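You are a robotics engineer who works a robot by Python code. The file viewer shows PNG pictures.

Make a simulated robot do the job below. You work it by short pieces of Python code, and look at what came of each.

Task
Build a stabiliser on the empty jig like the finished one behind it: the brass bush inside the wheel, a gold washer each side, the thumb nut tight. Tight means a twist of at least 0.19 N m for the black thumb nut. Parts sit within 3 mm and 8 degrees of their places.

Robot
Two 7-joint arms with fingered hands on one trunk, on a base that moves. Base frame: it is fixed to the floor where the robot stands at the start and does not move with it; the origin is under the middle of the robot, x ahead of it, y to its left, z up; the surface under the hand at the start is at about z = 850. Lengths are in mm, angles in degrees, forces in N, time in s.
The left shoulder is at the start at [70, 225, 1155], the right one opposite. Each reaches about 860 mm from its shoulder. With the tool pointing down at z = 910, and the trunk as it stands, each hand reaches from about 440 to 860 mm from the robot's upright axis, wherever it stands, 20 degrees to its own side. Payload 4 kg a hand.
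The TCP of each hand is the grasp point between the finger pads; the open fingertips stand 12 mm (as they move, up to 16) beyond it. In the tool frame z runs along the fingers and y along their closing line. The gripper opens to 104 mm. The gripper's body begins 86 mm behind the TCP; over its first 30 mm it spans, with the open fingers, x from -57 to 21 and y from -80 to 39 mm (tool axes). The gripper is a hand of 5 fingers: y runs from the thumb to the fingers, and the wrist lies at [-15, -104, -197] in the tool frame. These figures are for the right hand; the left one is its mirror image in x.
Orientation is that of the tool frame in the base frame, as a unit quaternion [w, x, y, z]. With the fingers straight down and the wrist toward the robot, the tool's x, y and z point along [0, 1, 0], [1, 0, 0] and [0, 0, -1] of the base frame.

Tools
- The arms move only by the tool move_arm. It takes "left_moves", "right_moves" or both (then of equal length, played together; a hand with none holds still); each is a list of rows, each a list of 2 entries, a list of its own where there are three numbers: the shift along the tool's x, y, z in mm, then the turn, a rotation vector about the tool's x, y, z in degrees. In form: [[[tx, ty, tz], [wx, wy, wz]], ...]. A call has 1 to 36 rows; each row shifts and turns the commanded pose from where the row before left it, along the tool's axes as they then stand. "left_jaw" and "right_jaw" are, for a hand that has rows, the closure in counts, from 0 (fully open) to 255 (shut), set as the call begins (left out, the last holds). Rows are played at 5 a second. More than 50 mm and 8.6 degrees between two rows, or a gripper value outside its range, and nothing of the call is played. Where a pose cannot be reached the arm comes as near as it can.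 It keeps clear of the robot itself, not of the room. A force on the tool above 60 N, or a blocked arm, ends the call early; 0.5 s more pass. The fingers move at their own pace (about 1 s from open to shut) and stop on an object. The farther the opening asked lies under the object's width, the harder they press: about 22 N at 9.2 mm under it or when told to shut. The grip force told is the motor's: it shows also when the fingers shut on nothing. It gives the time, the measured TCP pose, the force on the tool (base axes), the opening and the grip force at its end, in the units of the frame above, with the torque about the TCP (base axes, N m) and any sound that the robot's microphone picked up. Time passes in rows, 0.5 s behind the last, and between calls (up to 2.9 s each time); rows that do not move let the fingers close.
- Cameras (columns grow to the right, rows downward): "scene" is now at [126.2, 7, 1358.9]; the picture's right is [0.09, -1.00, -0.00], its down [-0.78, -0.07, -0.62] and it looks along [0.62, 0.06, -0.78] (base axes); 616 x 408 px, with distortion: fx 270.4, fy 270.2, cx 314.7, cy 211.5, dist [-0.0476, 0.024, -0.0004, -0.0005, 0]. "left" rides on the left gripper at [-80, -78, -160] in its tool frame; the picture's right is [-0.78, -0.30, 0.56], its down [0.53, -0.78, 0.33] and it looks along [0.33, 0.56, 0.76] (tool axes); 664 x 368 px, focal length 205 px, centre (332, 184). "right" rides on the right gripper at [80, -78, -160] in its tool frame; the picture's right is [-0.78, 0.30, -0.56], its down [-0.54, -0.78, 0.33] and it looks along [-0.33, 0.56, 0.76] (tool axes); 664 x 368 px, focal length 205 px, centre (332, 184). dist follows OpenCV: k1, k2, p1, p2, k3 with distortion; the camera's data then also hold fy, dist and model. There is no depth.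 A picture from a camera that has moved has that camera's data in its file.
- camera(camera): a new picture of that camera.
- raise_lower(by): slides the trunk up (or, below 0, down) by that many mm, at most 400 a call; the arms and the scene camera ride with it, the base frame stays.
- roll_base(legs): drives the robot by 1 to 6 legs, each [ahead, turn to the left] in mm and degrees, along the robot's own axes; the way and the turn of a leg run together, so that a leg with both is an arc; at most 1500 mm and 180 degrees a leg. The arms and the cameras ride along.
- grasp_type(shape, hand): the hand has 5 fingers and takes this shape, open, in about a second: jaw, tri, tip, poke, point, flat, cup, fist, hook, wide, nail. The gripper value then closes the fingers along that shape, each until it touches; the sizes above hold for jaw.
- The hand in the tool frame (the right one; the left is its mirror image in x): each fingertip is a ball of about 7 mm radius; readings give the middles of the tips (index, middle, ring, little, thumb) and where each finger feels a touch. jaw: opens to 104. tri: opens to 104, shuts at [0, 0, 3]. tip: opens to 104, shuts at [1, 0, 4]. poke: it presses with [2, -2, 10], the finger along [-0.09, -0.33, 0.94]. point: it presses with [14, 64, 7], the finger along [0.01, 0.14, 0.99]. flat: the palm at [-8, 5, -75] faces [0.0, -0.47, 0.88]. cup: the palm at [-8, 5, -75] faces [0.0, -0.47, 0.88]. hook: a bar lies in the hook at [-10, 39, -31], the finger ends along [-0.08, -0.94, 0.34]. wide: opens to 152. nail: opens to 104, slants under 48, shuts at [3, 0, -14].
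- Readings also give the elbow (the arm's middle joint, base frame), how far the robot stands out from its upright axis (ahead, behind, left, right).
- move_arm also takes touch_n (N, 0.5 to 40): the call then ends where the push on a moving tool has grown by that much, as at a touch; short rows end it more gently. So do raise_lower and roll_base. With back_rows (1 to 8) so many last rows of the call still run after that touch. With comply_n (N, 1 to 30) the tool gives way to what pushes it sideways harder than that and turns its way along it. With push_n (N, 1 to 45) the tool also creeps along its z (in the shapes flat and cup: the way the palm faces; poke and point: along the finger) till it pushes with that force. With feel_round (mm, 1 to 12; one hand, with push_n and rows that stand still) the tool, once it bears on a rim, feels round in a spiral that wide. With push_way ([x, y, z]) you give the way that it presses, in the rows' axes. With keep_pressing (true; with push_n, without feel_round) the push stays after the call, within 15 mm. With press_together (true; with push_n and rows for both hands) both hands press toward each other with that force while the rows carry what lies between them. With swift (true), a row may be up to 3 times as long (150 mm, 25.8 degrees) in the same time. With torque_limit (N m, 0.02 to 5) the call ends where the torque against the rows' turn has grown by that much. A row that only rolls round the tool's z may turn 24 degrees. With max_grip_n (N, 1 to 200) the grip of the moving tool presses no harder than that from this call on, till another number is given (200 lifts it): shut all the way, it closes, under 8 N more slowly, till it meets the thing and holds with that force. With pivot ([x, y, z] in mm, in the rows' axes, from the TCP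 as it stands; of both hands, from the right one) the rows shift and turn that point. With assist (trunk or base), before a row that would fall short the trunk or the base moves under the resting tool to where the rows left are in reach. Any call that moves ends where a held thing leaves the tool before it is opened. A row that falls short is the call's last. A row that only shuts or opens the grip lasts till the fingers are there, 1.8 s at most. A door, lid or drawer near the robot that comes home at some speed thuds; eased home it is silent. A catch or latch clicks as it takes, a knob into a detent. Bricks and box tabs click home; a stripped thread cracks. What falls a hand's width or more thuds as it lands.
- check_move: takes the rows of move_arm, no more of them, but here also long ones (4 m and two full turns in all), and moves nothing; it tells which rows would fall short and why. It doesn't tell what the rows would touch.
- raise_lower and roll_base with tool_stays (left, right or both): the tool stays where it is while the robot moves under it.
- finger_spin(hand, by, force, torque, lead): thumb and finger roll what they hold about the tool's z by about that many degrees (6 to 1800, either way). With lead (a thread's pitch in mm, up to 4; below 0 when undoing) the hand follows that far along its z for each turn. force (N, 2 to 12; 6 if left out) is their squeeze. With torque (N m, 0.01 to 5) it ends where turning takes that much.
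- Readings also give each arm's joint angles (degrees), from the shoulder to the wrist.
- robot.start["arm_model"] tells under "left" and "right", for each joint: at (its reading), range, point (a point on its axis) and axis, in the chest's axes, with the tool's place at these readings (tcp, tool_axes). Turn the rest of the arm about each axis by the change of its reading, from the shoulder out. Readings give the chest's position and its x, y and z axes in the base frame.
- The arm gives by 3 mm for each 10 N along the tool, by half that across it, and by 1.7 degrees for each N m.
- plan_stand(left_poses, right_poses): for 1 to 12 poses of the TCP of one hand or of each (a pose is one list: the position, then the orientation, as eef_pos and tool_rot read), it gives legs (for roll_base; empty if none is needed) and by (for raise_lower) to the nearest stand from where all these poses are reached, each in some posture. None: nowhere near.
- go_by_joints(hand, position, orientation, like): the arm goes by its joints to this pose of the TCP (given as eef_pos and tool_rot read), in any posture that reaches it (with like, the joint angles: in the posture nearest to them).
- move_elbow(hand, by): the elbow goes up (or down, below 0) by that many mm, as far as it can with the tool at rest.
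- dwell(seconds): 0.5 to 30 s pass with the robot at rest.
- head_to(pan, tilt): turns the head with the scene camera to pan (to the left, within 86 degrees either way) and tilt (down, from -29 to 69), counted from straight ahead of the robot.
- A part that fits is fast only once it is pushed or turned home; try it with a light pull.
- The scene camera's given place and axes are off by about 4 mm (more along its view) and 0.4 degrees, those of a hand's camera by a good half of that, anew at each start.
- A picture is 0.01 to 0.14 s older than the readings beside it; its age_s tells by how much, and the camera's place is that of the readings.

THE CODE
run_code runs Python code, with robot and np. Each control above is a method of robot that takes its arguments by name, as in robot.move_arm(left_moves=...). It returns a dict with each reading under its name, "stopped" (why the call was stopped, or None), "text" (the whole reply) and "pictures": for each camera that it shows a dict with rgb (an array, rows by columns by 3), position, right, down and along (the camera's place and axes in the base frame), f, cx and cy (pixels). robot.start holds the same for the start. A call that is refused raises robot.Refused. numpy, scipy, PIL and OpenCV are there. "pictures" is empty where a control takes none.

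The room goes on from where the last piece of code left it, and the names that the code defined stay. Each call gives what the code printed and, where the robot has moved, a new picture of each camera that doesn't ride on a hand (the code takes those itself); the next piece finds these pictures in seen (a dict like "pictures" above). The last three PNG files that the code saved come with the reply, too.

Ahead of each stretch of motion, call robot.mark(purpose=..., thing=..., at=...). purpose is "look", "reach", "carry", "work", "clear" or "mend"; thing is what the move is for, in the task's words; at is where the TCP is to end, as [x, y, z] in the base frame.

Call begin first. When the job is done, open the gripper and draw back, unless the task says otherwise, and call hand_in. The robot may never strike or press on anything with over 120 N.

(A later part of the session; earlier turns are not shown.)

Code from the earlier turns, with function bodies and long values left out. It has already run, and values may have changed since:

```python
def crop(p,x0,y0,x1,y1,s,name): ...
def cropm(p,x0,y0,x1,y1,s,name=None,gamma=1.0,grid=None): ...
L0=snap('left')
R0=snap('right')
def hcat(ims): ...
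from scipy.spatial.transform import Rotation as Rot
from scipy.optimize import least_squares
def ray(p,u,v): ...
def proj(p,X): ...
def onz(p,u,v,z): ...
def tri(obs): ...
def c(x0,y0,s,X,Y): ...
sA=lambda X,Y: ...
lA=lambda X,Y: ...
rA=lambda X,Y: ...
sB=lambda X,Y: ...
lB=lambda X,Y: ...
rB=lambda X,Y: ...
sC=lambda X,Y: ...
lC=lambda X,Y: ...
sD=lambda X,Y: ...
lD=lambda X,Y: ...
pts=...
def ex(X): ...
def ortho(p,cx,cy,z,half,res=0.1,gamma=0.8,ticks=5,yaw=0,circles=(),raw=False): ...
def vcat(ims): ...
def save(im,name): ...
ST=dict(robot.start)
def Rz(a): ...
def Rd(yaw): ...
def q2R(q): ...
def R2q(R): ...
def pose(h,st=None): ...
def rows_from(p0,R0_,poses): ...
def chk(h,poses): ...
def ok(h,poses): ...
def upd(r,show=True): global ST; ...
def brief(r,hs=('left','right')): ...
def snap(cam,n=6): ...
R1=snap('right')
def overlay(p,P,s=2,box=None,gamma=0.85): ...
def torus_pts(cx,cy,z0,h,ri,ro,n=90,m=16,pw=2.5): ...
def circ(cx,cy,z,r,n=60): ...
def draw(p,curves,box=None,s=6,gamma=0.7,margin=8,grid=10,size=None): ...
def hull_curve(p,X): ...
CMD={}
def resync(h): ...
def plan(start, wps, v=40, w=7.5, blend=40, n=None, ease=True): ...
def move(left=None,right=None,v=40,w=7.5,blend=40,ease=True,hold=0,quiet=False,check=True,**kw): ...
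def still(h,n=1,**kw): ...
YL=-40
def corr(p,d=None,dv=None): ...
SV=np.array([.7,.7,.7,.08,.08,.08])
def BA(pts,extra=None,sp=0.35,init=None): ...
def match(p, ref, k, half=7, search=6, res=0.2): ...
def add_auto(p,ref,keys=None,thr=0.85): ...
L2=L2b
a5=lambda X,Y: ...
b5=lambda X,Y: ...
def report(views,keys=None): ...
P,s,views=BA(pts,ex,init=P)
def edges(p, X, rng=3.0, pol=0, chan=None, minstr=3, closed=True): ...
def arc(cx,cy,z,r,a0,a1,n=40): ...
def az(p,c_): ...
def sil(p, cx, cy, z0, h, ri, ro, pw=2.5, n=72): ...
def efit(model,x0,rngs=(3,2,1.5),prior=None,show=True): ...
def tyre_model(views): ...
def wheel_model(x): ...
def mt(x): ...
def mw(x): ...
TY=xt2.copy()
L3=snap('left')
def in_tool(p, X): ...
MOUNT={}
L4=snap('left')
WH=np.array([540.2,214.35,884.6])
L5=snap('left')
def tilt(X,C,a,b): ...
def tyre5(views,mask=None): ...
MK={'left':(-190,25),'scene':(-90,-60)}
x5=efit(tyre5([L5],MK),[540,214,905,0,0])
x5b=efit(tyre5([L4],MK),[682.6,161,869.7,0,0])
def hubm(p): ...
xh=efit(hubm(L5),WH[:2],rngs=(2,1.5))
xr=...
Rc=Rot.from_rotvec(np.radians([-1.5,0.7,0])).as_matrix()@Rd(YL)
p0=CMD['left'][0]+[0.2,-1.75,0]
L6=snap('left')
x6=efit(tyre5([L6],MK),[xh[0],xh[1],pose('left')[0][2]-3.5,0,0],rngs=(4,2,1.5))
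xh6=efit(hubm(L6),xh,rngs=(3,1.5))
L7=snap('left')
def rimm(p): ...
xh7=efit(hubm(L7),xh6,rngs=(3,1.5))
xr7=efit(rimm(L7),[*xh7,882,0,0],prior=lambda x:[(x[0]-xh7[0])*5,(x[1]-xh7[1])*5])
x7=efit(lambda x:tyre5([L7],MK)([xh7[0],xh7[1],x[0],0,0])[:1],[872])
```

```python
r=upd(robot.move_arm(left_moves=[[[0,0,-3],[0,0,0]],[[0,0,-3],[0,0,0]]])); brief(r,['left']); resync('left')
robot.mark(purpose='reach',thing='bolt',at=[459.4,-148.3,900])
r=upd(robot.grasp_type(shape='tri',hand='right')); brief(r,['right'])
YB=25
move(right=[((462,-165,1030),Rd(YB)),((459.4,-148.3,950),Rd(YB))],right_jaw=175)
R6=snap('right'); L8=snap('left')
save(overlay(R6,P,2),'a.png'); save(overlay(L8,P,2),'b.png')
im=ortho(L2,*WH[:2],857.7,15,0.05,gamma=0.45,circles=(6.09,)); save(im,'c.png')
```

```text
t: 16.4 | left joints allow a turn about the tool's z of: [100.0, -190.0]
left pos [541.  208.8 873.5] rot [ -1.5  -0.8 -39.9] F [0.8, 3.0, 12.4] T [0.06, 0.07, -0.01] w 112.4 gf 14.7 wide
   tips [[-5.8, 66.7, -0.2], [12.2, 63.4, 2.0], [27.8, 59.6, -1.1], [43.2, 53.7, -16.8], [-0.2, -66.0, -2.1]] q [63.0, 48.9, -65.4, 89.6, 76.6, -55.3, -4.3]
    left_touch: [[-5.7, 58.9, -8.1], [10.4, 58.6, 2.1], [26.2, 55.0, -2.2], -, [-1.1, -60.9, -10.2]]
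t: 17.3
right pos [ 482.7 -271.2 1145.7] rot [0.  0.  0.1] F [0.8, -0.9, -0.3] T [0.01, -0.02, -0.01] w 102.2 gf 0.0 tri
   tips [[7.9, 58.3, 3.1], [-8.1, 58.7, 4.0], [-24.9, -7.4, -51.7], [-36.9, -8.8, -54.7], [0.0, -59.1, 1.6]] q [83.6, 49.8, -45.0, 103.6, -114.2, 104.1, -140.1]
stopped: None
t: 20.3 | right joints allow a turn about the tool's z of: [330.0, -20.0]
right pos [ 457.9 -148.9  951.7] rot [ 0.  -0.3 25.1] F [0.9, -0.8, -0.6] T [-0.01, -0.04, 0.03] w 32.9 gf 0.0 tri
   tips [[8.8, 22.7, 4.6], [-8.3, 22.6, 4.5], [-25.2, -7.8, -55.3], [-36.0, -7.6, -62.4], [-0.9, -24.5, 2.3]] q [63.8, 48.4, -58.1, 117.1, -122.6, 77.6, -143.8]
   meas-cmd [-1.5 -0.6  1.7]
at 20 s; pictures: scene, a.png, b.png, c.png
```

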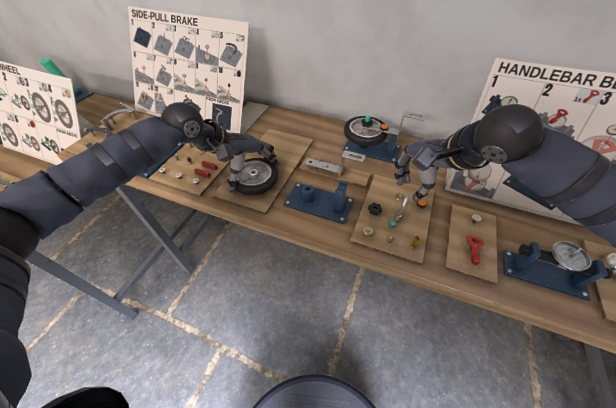

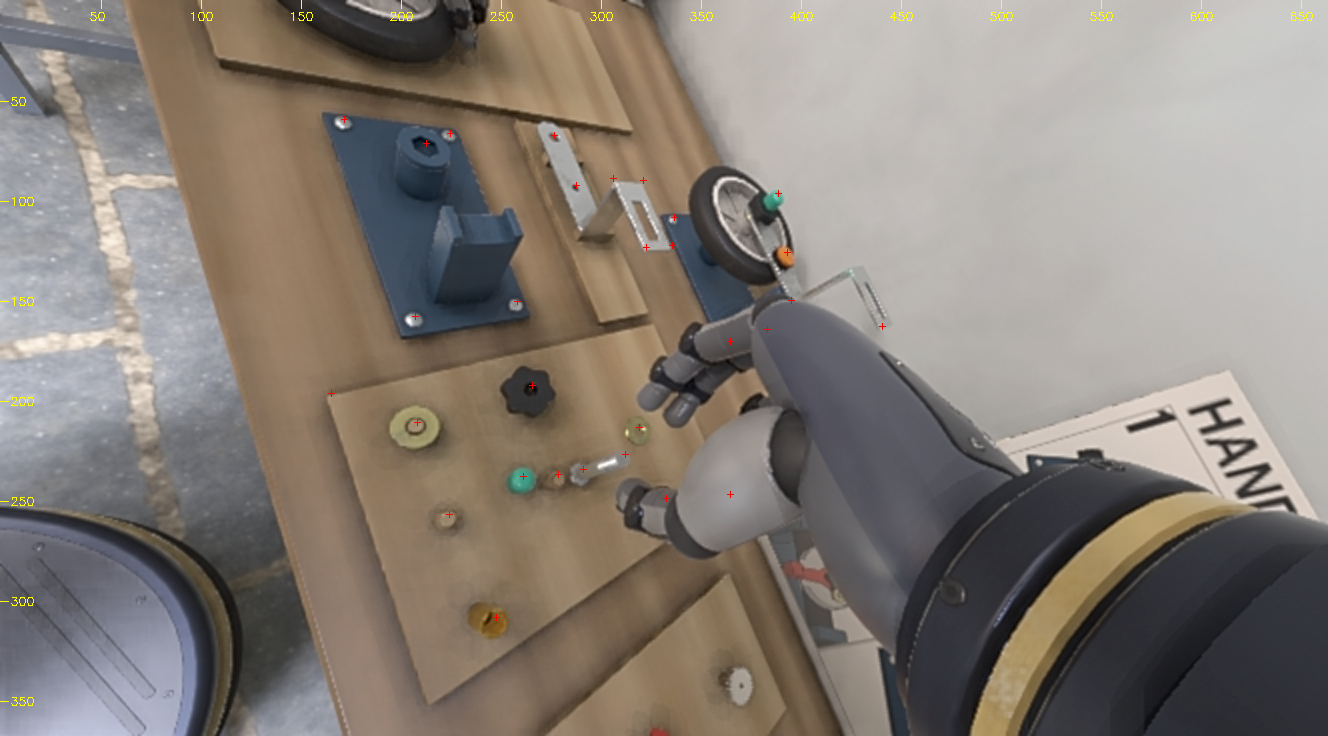

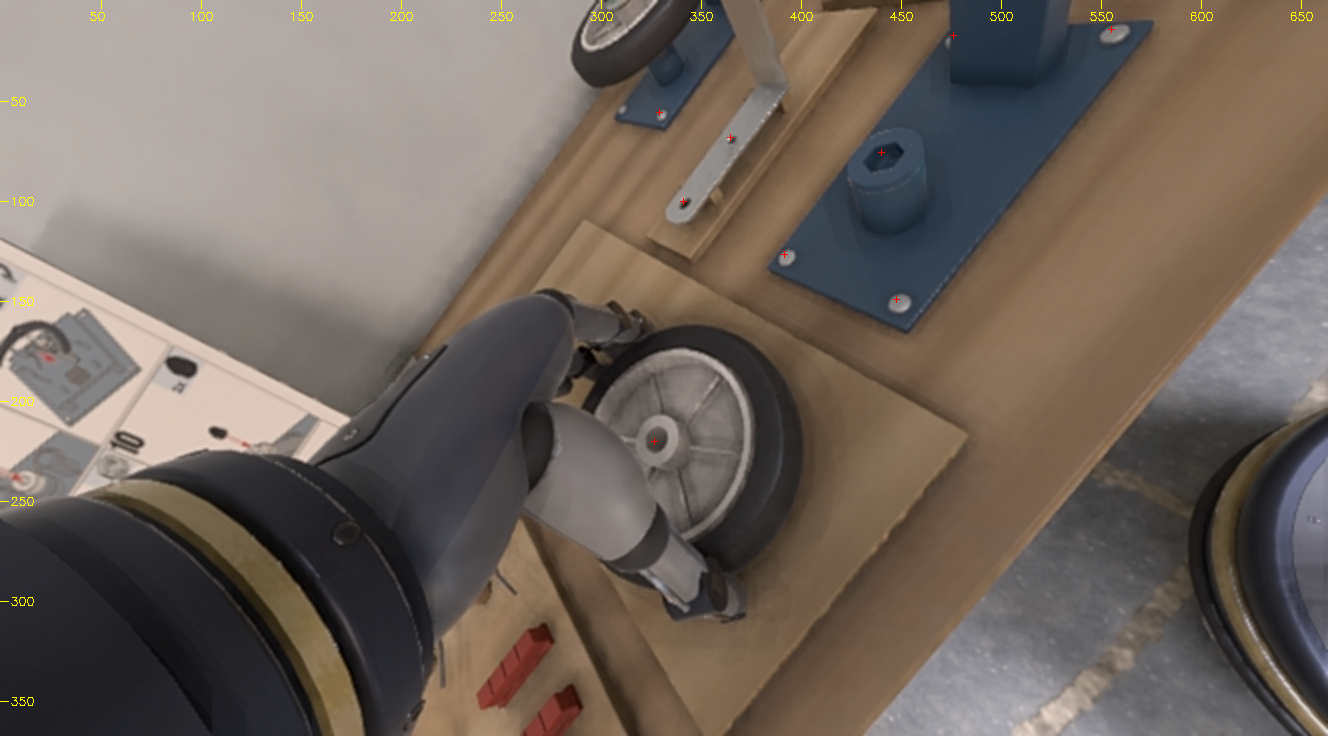

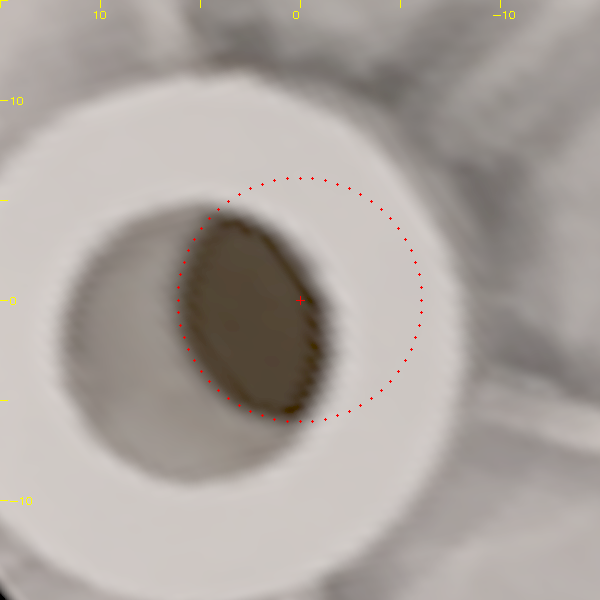

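```python
add_auto(R6,R0,keys=['washer1','washer2','nut','jig s3','jig s4','br hole1','br hole2'],thr=0.8); add_auto(R6,L0,keys=['jig s1','jig s2','socket'],thr=0.8)
add_auto(L8,L0,keys=['jig s1','jig s2','jig s4','socket','br hole1','br hole2','m s2'],thr=0.8)
add_auto(L5,L0,keys=['jig s1','jig s2','socket','br hole1','br hole2','m s2'],thr=0.8)
add_auto(L3,L2,keys=['jig s1','br hole1','br hole2','m s2'],thr=0.8)
cropm(R6,190,175,335,325,8,'a.png',0.8,10)
save(hcat([cropm(R6,155,45,275,175,6,None,0.6,10),cropm(L8,415,55,475,125,10,None,0.6,10)]),'b.png')
```

```text
washer1 0.86 [-2.2 -1.4  0. ]; nut 0.93 [-2.4 -1.2  0. ]; jig s3 0.98 [-2.2 -1.4  0. ]; jig s4 0.97 [-2.2 -1.2  0. ]; br hole1 0.96 [-2.8 -2.   0. ]; br hole2 0.96 [-3.  -1.8  0. ]; 
jig s1 0.92 [-1.8 -2.2  0. ]; jig s2 0.94 [-2.  -2.4  0. ]; socket 0.93 [-2.2 -2.2  0. ]; 
jig s1 0.94 [-1.2  1.6  0. ]; jig s2 0.95 [-1.2  1.6  0. ]; jig s4 0.93 [-0.8  2.8  0. ]; socket 0.9 [-1.8  2.2  0. ]; br hole1 0.97 [-2.4  2.2  0. ]; br hole2 0.9 [-2.8  2.8  0. ]; m s2 0.96 [-4.   3.2  0. ]; 
jig s1 0.95 [-0.4  1.   0. ]; jig s2 0.96 [-0.4  1.   0. ]; socket 0.9 [-1.   1.8  0. ]; br hole1 0.97 [-1.4  1.6  0. ]; br hole2 0.98 [-1.6  1.6  0. ]; m s2 0.95 [-2.2  1.8  0. ]; 
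jig s1 0.98 [-1.2  0.2  0. ]; br hole1 1.0 [-1.6  0.2  0. ]; br hole2 0.99 [-1.4  0.4  0. ]; m s2 0.97 [-2.4  0.8  0. ];
at 20 s; pictures: a.png, b.png
```

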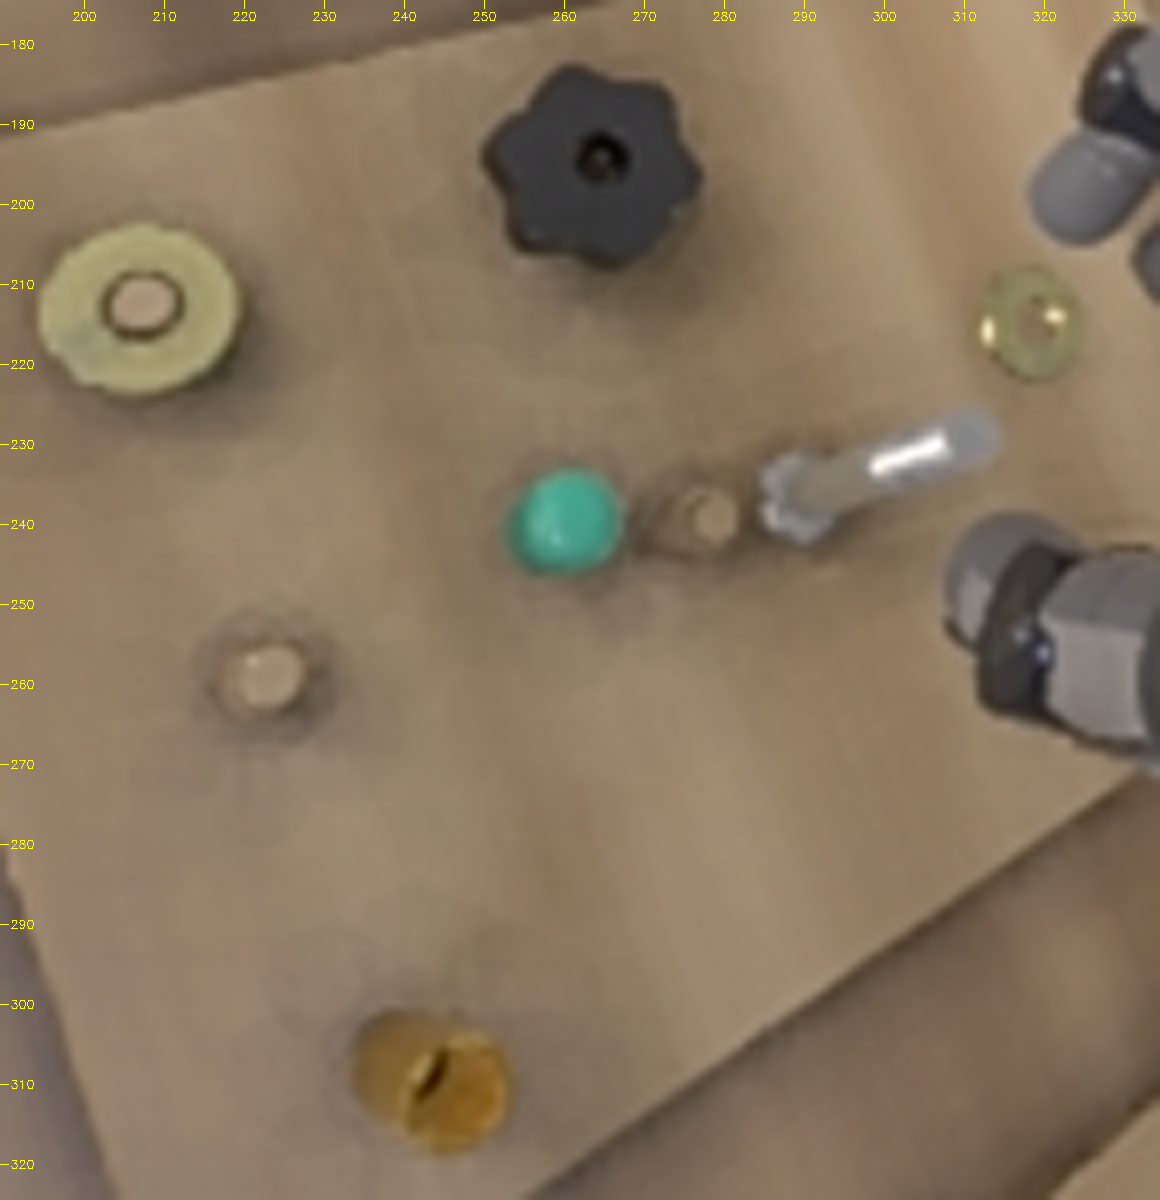

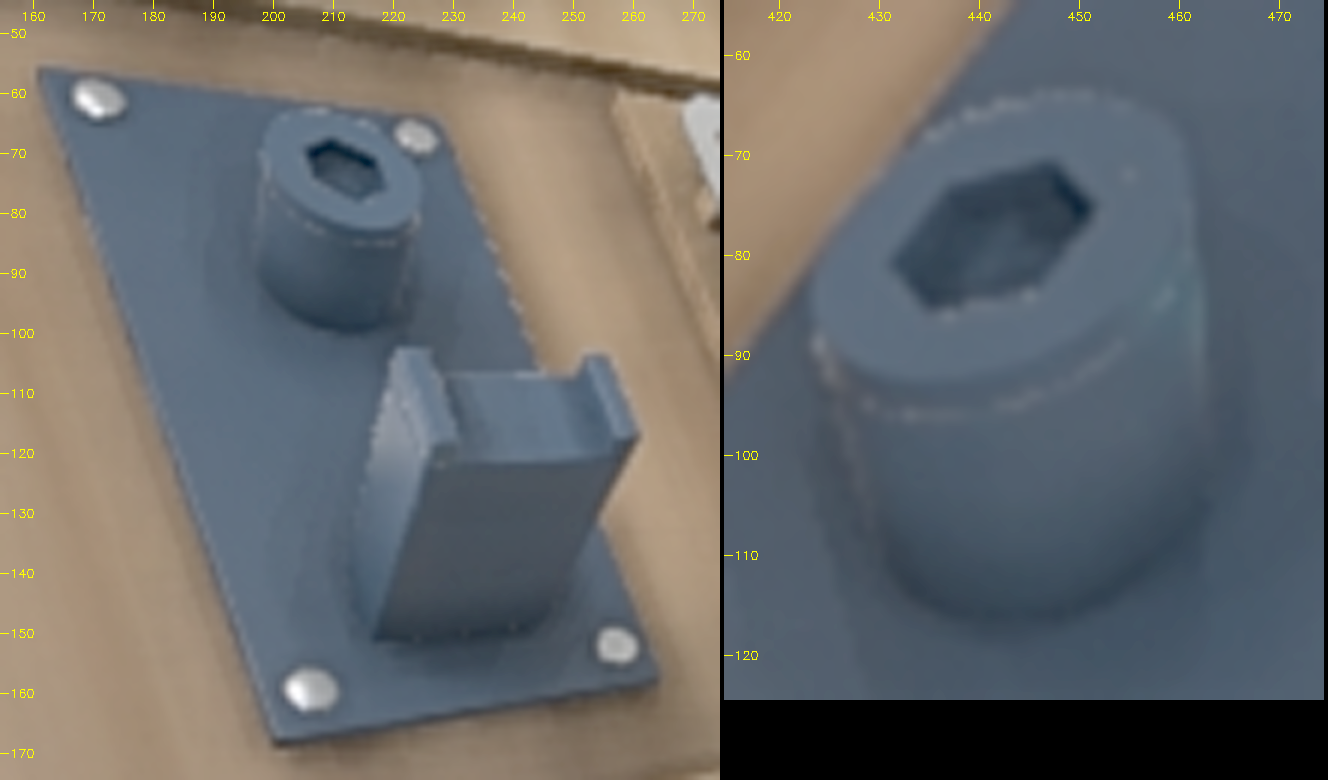

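```python
a8=lambda X,Y:(R6,)+c(190,175,8,X,Y)
pts['bolttop'].append(a8(968,436)); pts['bushtop'].append(a8(455,1091)); pts['peg1'].append(a8(273,677)); pts['peg2'].append(a8(712,517)); pts['washer2'].append(a8(1033,321)); pts['cap'].append(a8(573,516)); pts['bolthead'].append(a8(803,495))
pts['hub']=[o for o in pts['hub']]
P,s,views=BA(pts,ex,init=P); print(s.cost); report(views)
save(vcat([hcat([ortho(p,*P['socket'],20,0.1,gamma=0.55) for p in (L8,R6,R1,L0)]),hcat([ortho(p,*P['bolthead'],20,0.1) for p in (R6,R0,R1,L0)])]),'a.png')
```

```text
36.009906759942226
{'scene': array([-0.37, -0.41,  5.44,  0.05, -0.28, -0.15]), 'left': array([-0.69,  1.59,  0.43, -0.3 ,  0.25, -0.  ]), 'right': array([ 0.7 , -0.45, -0.57,  0.04,  0.02,  0.11])}
scene [ 0.08 -0.01  0.07  0.    0.    0.02]
left [-0.54 -0.3   0.47 -0.03  0.07 -0.01]
right [-0.06 -0.18 -0.54 -0.01  0.   -0.05]
scene [ 0.    0.04 -0.14  0.01 -0.   -0.  ]
right [-0.48 -0.12  0.38  0.    0.02  0.04]
right [ 0.42  0.5   0.25  0.03 -0.03  0.01]
left [-0.07  0.06 -0.51  0.    0.03  0.03]
left [-0.04  0.33 -0.63  0.03  0.01 -0.03]
left [ 0.11 -0.32  0.51 -0.04 -0.03 -0.02]
left [-0.35 -0.21  0.33 -0.02  0.01  0.01]
left [ 0.92  0.23 -0.18  0.01 -0.04  0.02]
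washer1 [400.7 -71.9 868.2] [0.0, 0.2, 0.1, 0.5, 0.1, 0.2]
washer2 [ 515.8 -153.6  857.7] [0.3, 0.2, 0.2, 0.1]
nut [458.7 -88.2 879.1] [0.1, 0.0, 0.1, 0.1, 0.2, 0.2, 0.1]
refl [ 489.2 -198.7  873.7] [0.2, 0.1, 0.2, 0.1, 0.1, 0.1]
cap [ 427.8 -127.9  866.5] [0.3, 0.1, 0.3, 0.4]
bolttop [ 459.7 -148.9  916.7] [0.6, 0.2, 0.2, 0.5]
bolthead [ 459.7 -148.8  861.5] [0.2, 0.1, 0.0, 0.2]
peg1 [ 386.8 -119.8  870.3] [0.3, 0.1, 0.1, 0.3]
peg2 [ 442.7 -140.2  869.5] [0.2, 0.1, 0.2, 0.5]
bushtop [ 373.2 -167.7  893.1] [0.2, 0.1, 0.0]
board c1 [ 548.7 -244.   855.6] [0.2, 0.1]
board c2 [380.9 -35.8 855.6] [0.3, 0.1]
jig s1 [534.5  99.3 856. ] [0.2, 0.1, 0.2, 0.3, 0.2, 0.3, 0.3, 0.3, 0.3, 0.1]
jig s2 [474.8 116.3 855.9] [0.1, 0.1, 0.1, 0.1, 0.1, 0.1, 0.1]
jig s3 [496.8 -32.2 855.9] [0.1, 0.1, 0.1, 0.0, 0.1]
jig s4 [436.9 -15.3 856. ] [0.0, 0.2, 0.2, 0.2, 0.1, 0.1, 0.4, 0.1]
socket [492.8  68.  887.9] [0.1, 0.1, 0.2, 0.1, 0.2, 0.2, 0.3, 0.2]
br hole1 [608.8  76.1 869.3] [0.0, 0.1, 0.1, 0.0, 0.2, 0.1, 0.1, 0.1, 0.1, 0.2, 0.1]
br hole2 [595.7  29.9 869.1] [0.1, 0.1, 0.3, 0.1, 0.3, 0.2, 0.3, 0.2, 0.2, 0.2, 0.2]
br top c [582.1 -62.1 925.1] [0.4, 0.2]
br top c2 [559.1 -55.8 925. ] [0.3, 0.2]
br top c3 [572.2  -3.9 924.9] [1.0, 0.3]
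br top c4 [597.1 -11.  925. ] [0.0, 0.0]
hub [540.5 215.1 882.4] [0.2, 0.1, 0.2, 0.2, 0.0]
m cap [713.2 -66.9 947.2] [0.3, 0.4, 0.4]
m refl [ 700.7 -113.5  930.6] [0.1, 0.1, 0.1, 0.0, 0.0, 0.1]
m s2 [695.5 -19.6 855.8] [0.0, 0.2, 0.2, 0.2, 0.2, 0.2, 0.1, 0.1]
m s4 [ 657.6 -151.   855.9] [0.2, 0.1, 0.2, 0.2, 0.1, 0.2]
m s3 [ 717.4 -167.9  856. ] [0.1, 0.1, 0.1, 0.1]
m br corner [ 680.5 -149.9  919.5] [0.9, 0.3, 0.2]
m br top [ 664.4 -199.5  977.9] [0.5, 0.2, 0.4]
at 20 s; pictures: a.png
```

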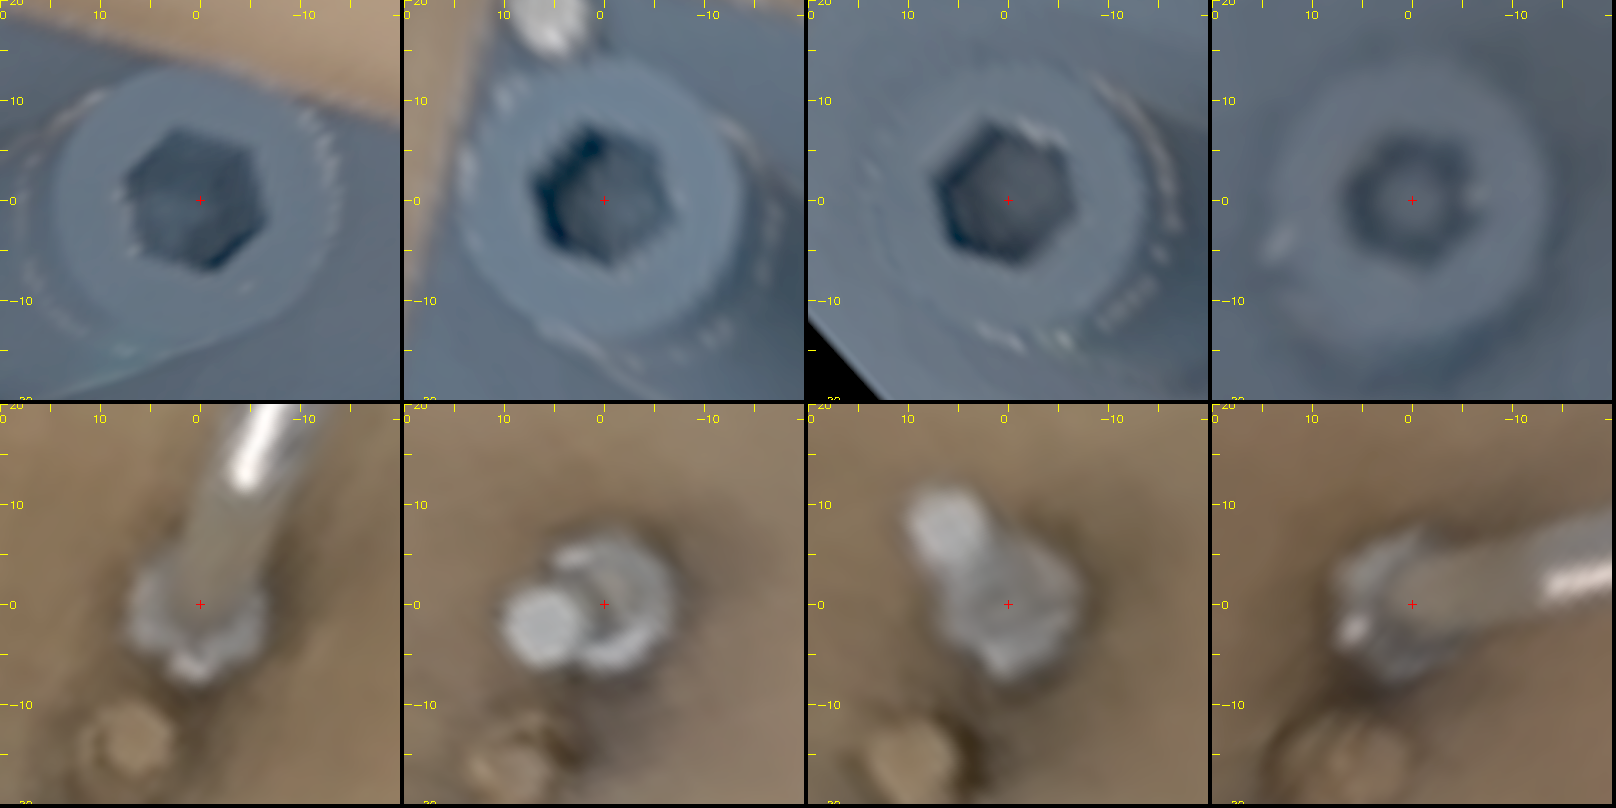

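```python
def tool_of(p):
    # tool pose implied by picture p (with its fitted pose)
    q=corr(p); m=corr(MOUNT[p['cam']])
    Mq=np.array([q['right'],q['down'],q['along']]).T; Mm=np.array([m['right'],m['down'],m['along']]).T
    R=Mq@Mm.T; return q['position']-R@m['position'],R
OFF={}
OFF['right']=tool_of(R6)[0]-CMD['right'][0]; print('true-cmd',OFF['right'],np.degrees(Rot.from_matrix(tool_of(R6)[1]@CMD['right'][1].T).as_rotvec()))
YB=18
g=np.array([459.7,-148.85,893])-Rd(YB)@np.array([0.2,1.2,0])-OFF['right']
robot.mark(purpose='reach',thing='bolt',at=g.tolist())
move(right=[(g+[0,0,35],Rd(YB)),(g,Rd(YB))],left=[(CMD['left'][0]+[0,0,3],CMD['left'][1])],v=16,blend=10,right_jaw=185)
R7=snap('right')
add_auto(R7,R6,keys=['washer1','nut','jig s3','jig s4','socket','jig s1','jig s2','br hole1','br hole2'],thr=0.8)
def pnp(p,extra=None):
    ob=[(P[k],u,v) for k in pts for w,u,v in pts[k] if w is p]
    X=np.array([o[0] for o in ob]); uv=np.array([o[1:] for o in ob])
    s=least_squares(lambda d:np.concatenate([((proj(corr(p,dv=d),X)-uv)/0.3).ravel(),d/SV]),np.zeros(6),loss='soft_l1')
    p['dv']=s.x; print('pnp n',len(ob),np.round(s.x,2).tolist(),'rms px',round(float(np.sqrt(np.mean((proj(corr(p),X)-uv)**2))),2))
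pnp(R7)
print('bolt in tool',in_tool(R7,[459.7,-148.85,890]),'tool',tool_of(R7)[0])
def hexa(cx,cy,z,R,a,n=6):
    V=[np.array([cx+R*np.cos(np.radians(a+60*i)),cy+R*np.sin(np.radians(a+60*i)),z]) for i in range(7)]
    return np.array([V[i]+(V[i+1]-V[i])*t for i in range(6) for t in np.linspace(0,1,n,endpoint=False)])
save(hcat([draw(R7,[circ(459.7,-148.85,916.7,4,20),circ(459.7,-148.85,890,4,20),hexa(459.7,-148.85,861.2,7.5,-8,1)],box=(285,190,365,260),s=11),ortho(R7,*P['bolthead'],14,0.05)]),'a.png')
```

```text
true-cmd [-0.8  0.7  0.8] [ 0.1 -0.2 -0.1]
stopped: None
t: 21.6 | left joints allow a turn about the tool's z of: [100.0, -190.0] | right joints allow a turn about the tool's z of: [320.0, -30.0]
left pos [541.  208.6 873.7] rot [ -1.7  -0.7 -40. ] F [1.8, 1.4, 7.5] T [-0.07, -0.01, 0.0] w 112.5 gf 13.5 wide
   tips [[-6.3, 65.4, 0.3], [12.6, 63.8, 1.9], [28.5, 59.0, 0.4], [43.2, 53.7, -16.8], [-1.1, -67.5, -1.8]] q [63.3, 49.0, -65.2, 89.8, 76.9, -55.7, -4.4]
    left_touch: [[-5.9, 58.8, -7.6], [9.9, 59.0, 2.2], [26.6, 54.3, -1.7], -, [-1.8, -61.1, -10.4]]
right pos [ 457.7 -149.9  892.7] rot [ 0.  -0.5 18.1] F [-0.1, 0.1, 0.8] T [0.01, 0.0, -0.01] w 29.7 gf 0.1 tri
   tips [[8.6, 22.2, 4.1], [-8.5, 21.5, 4.0], [-24.9, -6.8, -55.3], [-36.0, -7.6, -62.4], [0.8, -22.1, 3.1]] q [57.5, 48.0, -61.9, 117.5, -133.8, 74.9, -134.8]
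   meas-cmd [ 0.  -0.2 -2.8]
   meas-cmd [-1.8  0.2  0.5]
washer1 0.96 [-0.4 -0.2  0. ]; nut 0.94 [-0.8  0.2  0. ]; jig s3 0.99 [-0.2  0.   0. ]; jig s4 0.99 [-0.6  0.2  0. ]; socket 0.98 [-0.2  0.   0. ]; jig s2 0.97 [-0.4  0.4  0. ]; br hole1 0.97 [-0.2  0.4  0. ]; br hole2 0.99 [-0.6  0.2  0. ]; 
pnp n 8 [0.44, 0.14, -0.07, -0.04, -0.01, -0.02] rms px 0.19
bolt in tool [-0.4  1.3  2.9] tool [ 458.4 -148.9  892.9]
at 22 s; pictures: scene, a.png
```

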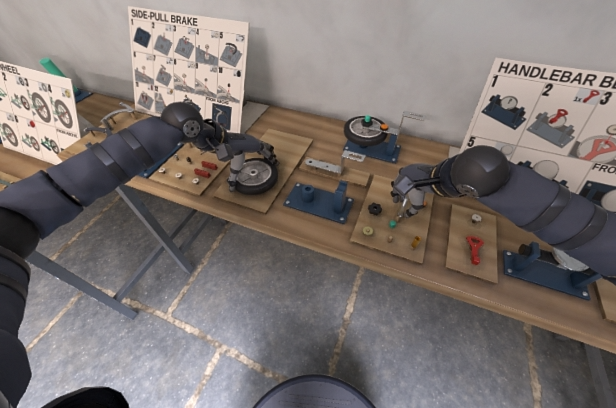

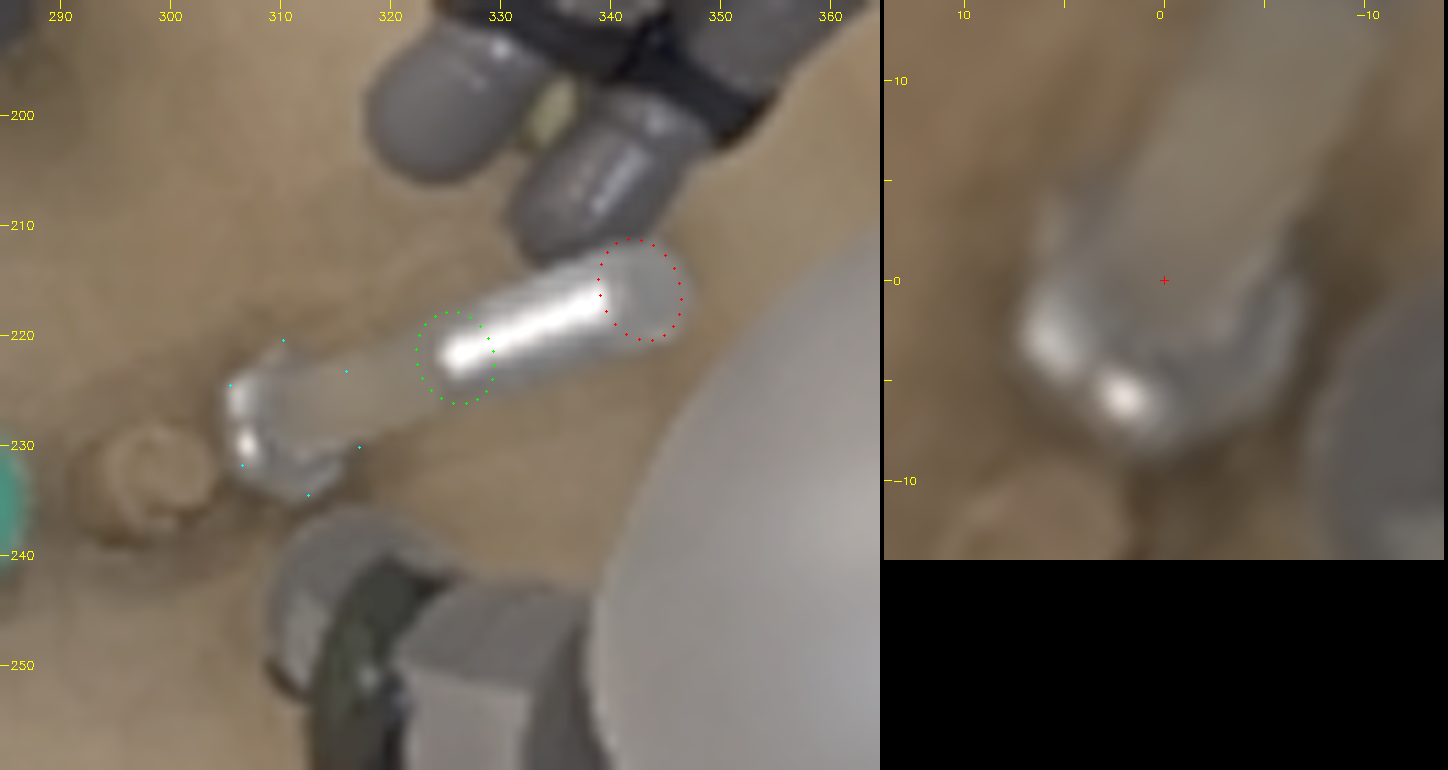

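```python
def balls(p,tips,idx=(0,1,4),r=7):
    T_,R=tool_of(p); o=corr(p)['position']; out=[]
    for i in idx:
        C=T_+R@np.array(tips[i]); d=C-o; d/=np.linalg.norm(d); a=np.cross(d,[0,0,1]); a/=np.linalg.norm(a); b=np.cross(d,a)
        t=np.linspace(0,2*np.pi,30,endpoint=False); out.append(C+r*(np.outer(np.cos(t),a)+np.outer(np.sin(t),b)))
    return out
im1=draw(R7,balls(R7,ST['right_fingertips']),box=(295,185,355,260),s=11)
r=still('right',3,right_jaw=255,max_grip_n=8)
R8=snap('right'); R8['dv']=R7['dv']+np.r_[R7['position']-R8['position'],0,0,0]
im2=draw(R8,balls(R8,ST['right_fingertips'])+[circ(459.7,-148.85,916.7,4,20),hexa(459.7,-148.85,861.2,7.5,-8,1)],box=(295,185,355,260),s=11)
save(hcat([im1,im2]),'a.png')
```

```text
stopped: None
t: 23.7 | right joints allow a turn about the tool's z of: [320.0, -30.0]
right pos [ 457.6 -149.9  892.9] rot [ 0.  -0.5 18.1] F [-0.5, 0.1, -0.5] T [0.02, 0.03, -0.02] w 0.0 gf 7.7 tri
   tips [[8.1, 1.9, 3.2], [-9.7, -0.9, 2.2], [-24.5, -7.1, -59.5], [-35.8, -7.3, -66.3], [0.8, -4.5, 1.3]] q [57.5, 48.0, -61.9, 117.5, -133.9, 74.9, -134.9]
    right_mean force: [-0.02, -0.12, 0.06]
    right_touch: [[4.5, 4.7, -1.1], [-3.9, 4.1, -0.8], -, -, [-0.5, 0.2, 0.4]]
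at 24 s; pictures: scene, a.png
```

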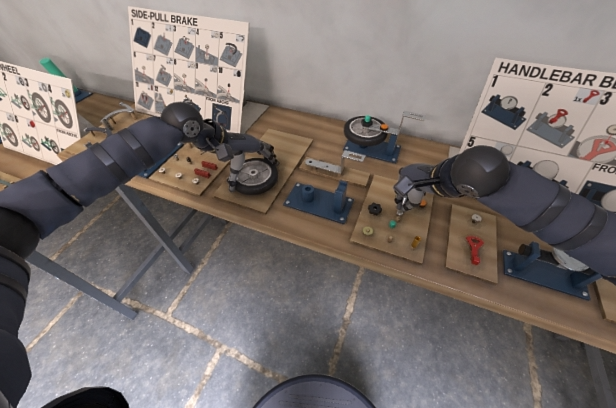

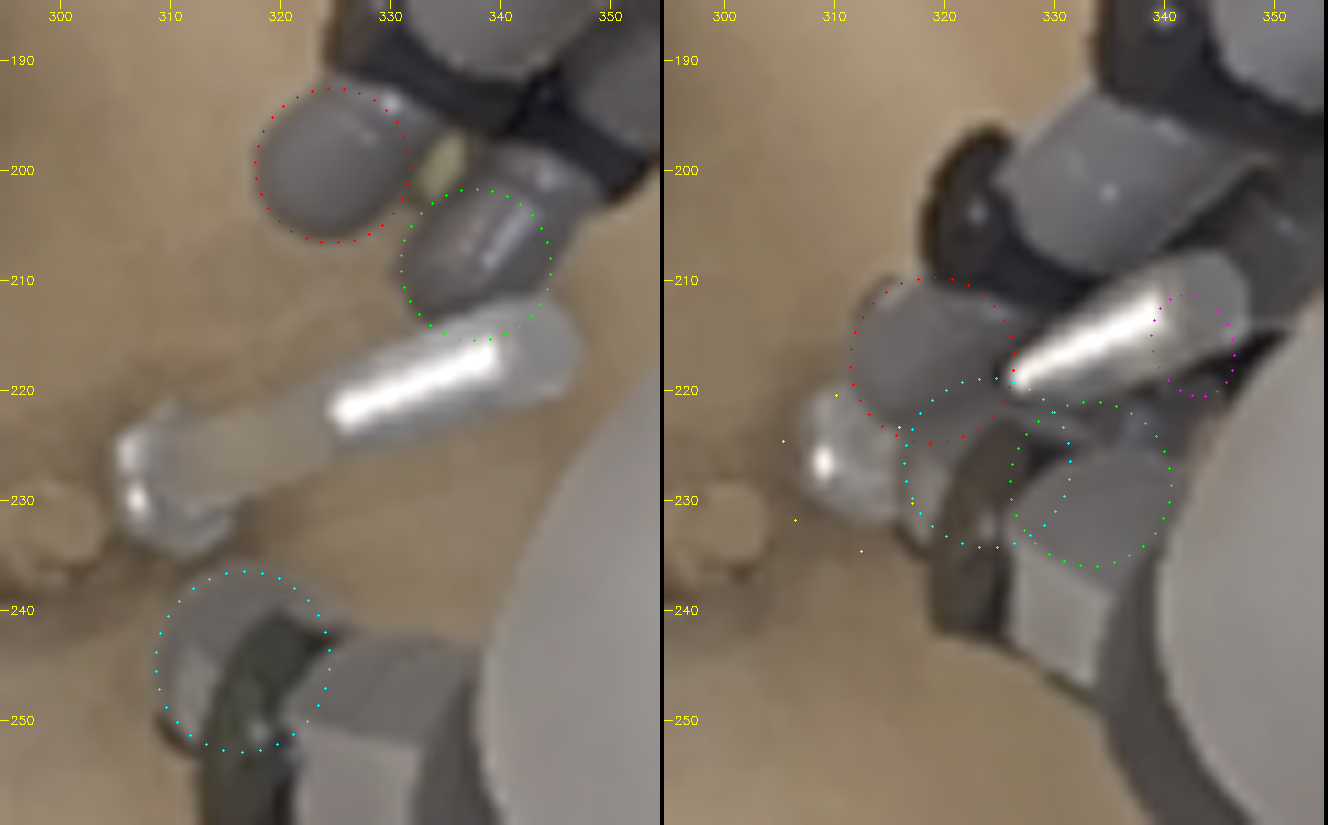

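```python
robot.mark(purpose='carry',thing='bolt to the jig pocket',at=[490,65,921])
p0=CMD['right'][0]
move(right=[(p0+[0,0,14],Rd(YB))],v=7,ease=False)
R9=snap('right')
im1=draw(R8,[circ(459.7,-148.85,916.7,4,2)],box=(290,190,360,250),s=10)
im2=draw(R9,[circ(459.7,-148.85,916.7,4,2)],box=(290,190,360,250),s=10)
save(hcat([im1,im2]),'a.png')
S9=snap('scene'); cropm(S9,370,160,450,250,10,'b.png',0.8,10)
```

```text
stopped: None
t: 24.6 | right joints allow a turn about the tool's z of: [320.0, -30.0]
right pos [ 457.1 -149.6  907.4] rot [ 0.  -0.5 18.1] F [0.0, -0.5, 0.5] T [-0.01, 0.02, 0.0] w 0.0 gf 8.3 tri
   tips [[8.7, 0.4, 3.9], [-9.7, -0.9, 2.2], [-25.3, -5.0, -65.2], [-36.7, -5.7, -70.1], [0.8, -4.5, 1.3]] q [58.9, 48.0, -61.2, 117.9, -132.2, 76.3, -135.1]
    right_touch: [[4.0, 3.8, -2.8], [-4.1, 2.8, -1.3], -, -, [0.4, -0.5, -0.3]]
   meas-cmd [-2.4  0.5  1.2]
at 25 s; pictures: scene, a.png, b.png
```

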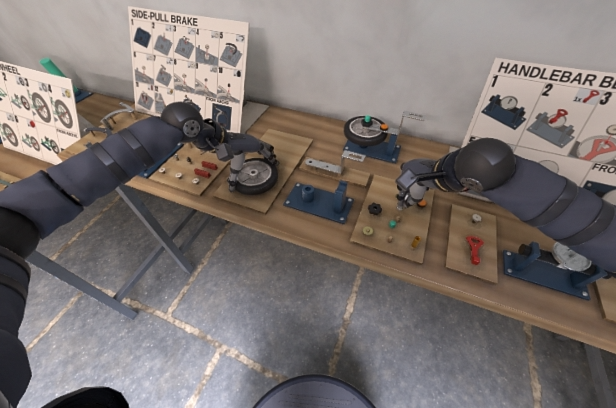

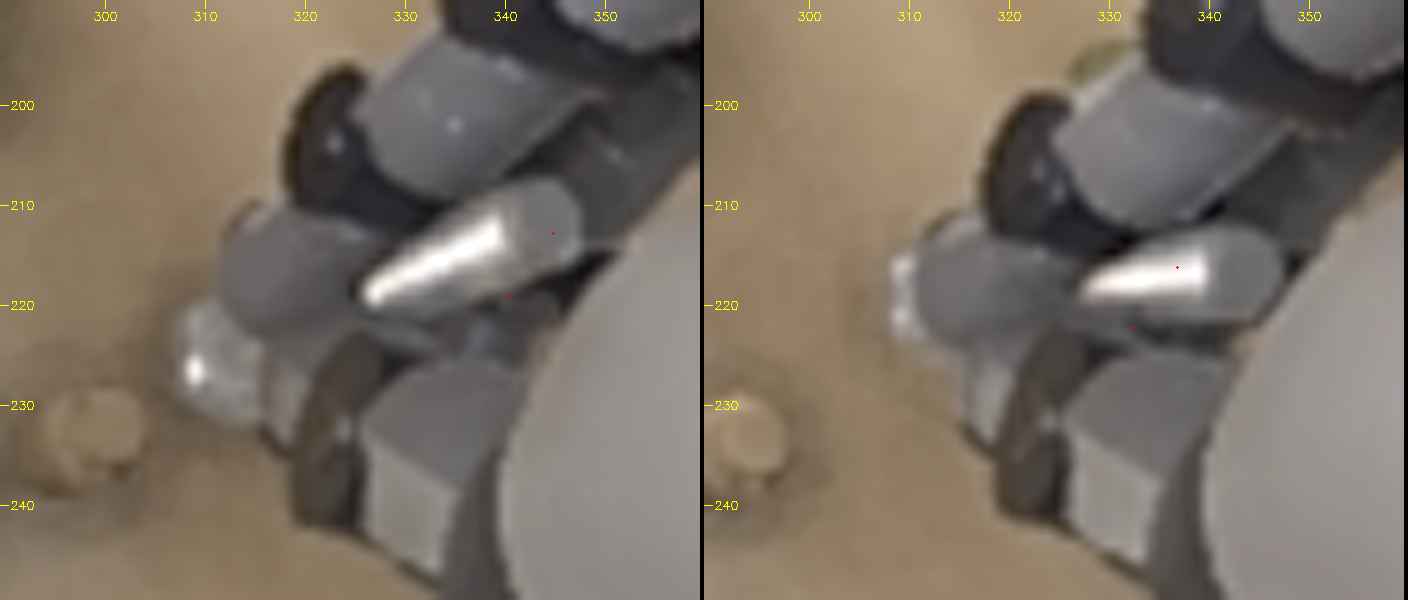

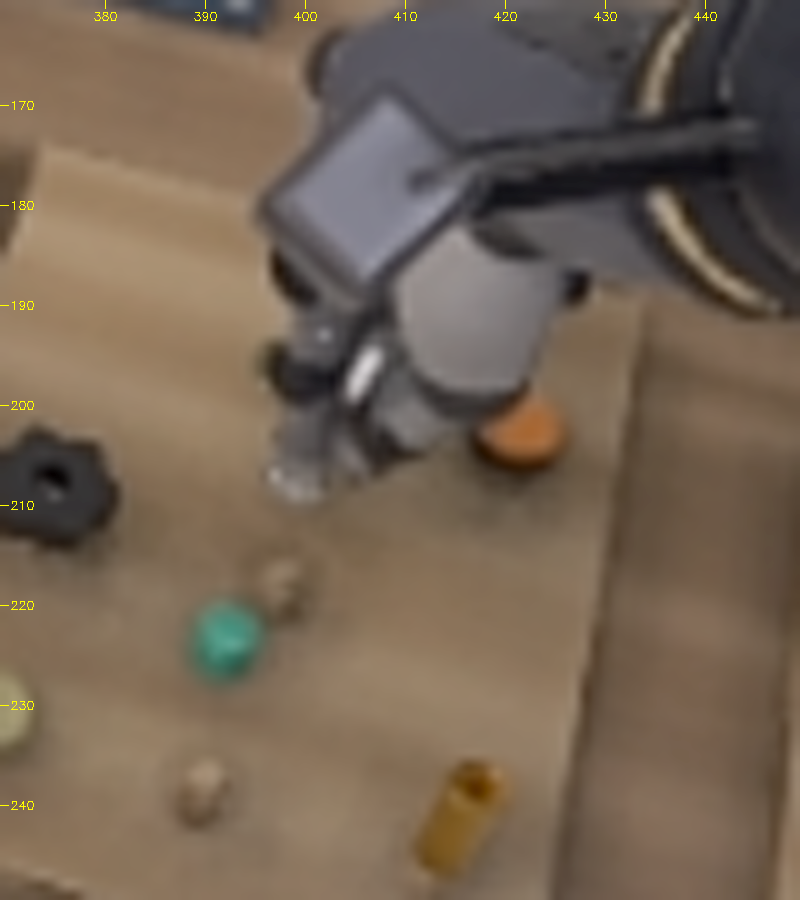

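```python
def tray(h,u,v,z):
    return onz(corr(MOUNT[h]),u,v,z)
for nm,uv in (('R7',(342.8,216)),('R8',(343,212)),('R9',(343,216.6))): print(nm,'top',tray('right',*uv,-23.8))
for nm,uv in (('R7',(311.3,227.6)),('R8',(313,225.6)),('R9',(313.5,219.6))): print(nm,'head',tray('right',*uv,31.5))
print(tray('right',327,218,0),tray('right',327,218.5,-5))
print(ST['right_touch'])
```

```text
R7 top [ -0.5   1.3 -23.8]
R8 top [  0.5   4.7 -23.8]
R9 top [ -0.8   0.9 -23.8]
R7 head [-0.3  0.8 31.5]
R8 head [-1.3  3.7 31.5]
R9 head [ 0.7  9.9 31.5]
[1.4 4.  0. ] [ 3.7  1.  -5. ]
[[4.0, 3.8, -2.8], [-4.1, 2.8, -1.3], None, None, [0.4, -0.5, -0.3]]
at 25 s; pictures: none, as the robot has not moved
```

```python
def align(d):
    d=np.array(d,float)/np.linalg.norm(d); ax=np.cross(d,[0,0,1]); s=np.linalg.norm(ax)
    return Rot.from_rotvec(ax/s*np.arcsin(s)).as_matrix() if s>1e-9 else np.eye(3)
SOC=np.array([492.8,68.2,887.9])
Rb=Rd(40)@align([1.5,9,55.3]); hb=np.array([0.85,10.8,37])
OFF['right']=np.array([-1.0,0.8,0.3])
g=SOC+[0,0,9]-Rb@hb-OFF['right']
p0=CMD['right'][0]
Rm=Rd(30)@align([1,5,55])
move(right=[(np.array([p0[0],p0[1]+8,985]),Rd(20)),(np.array([g[0],g[1]-15,985]),Rb),(g,Rb)],v=28,blend=25)
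R10=snap('right'); L10=snap('left'); S10=snap('scene')
save(hcat([cropm(L10,405,0,495,110,9,None,0.7,10),cropm(R10,280,190,360,260,9,None,0.7,10)]),'a.png')
cropm(S10,280,140,360,220,10,'b.png',0.7,10)
save(overlay(R10,P,2),'c.png')
```

```text
stopped: None
t: 28.1 | right joints allow a turn about the tool's z of: [100.0, -10.0]
right pos [487.6  63.9 936.7] rot [-4.6  8.2 39.8] F [0.0, 0.4, -0.4] T [0.02, 0.0, 0.0] w 0.0 gf 8.3 tri
   tips [[9.0, -1.0, 2.9], [-9.7, -0.9, 2.2], [-25.3, -5.0, -65.2], [-36.9, -4.3, -70.7], [0.8, -4.5, 1.3]] q [73.7, 10.2, -68.9, 85.7, -123.0, 82.3, -151.4]
    right_touch: [[3.7, 4.3, -2.8], [-3.0, 2.8, -1.0], -, -, [-0.2, -0.4, 0.0]]
   meas-cmd [-2.5 -0.6  1.8]
at 28 s; pictures: scene, a.png, b.png, c.png
```

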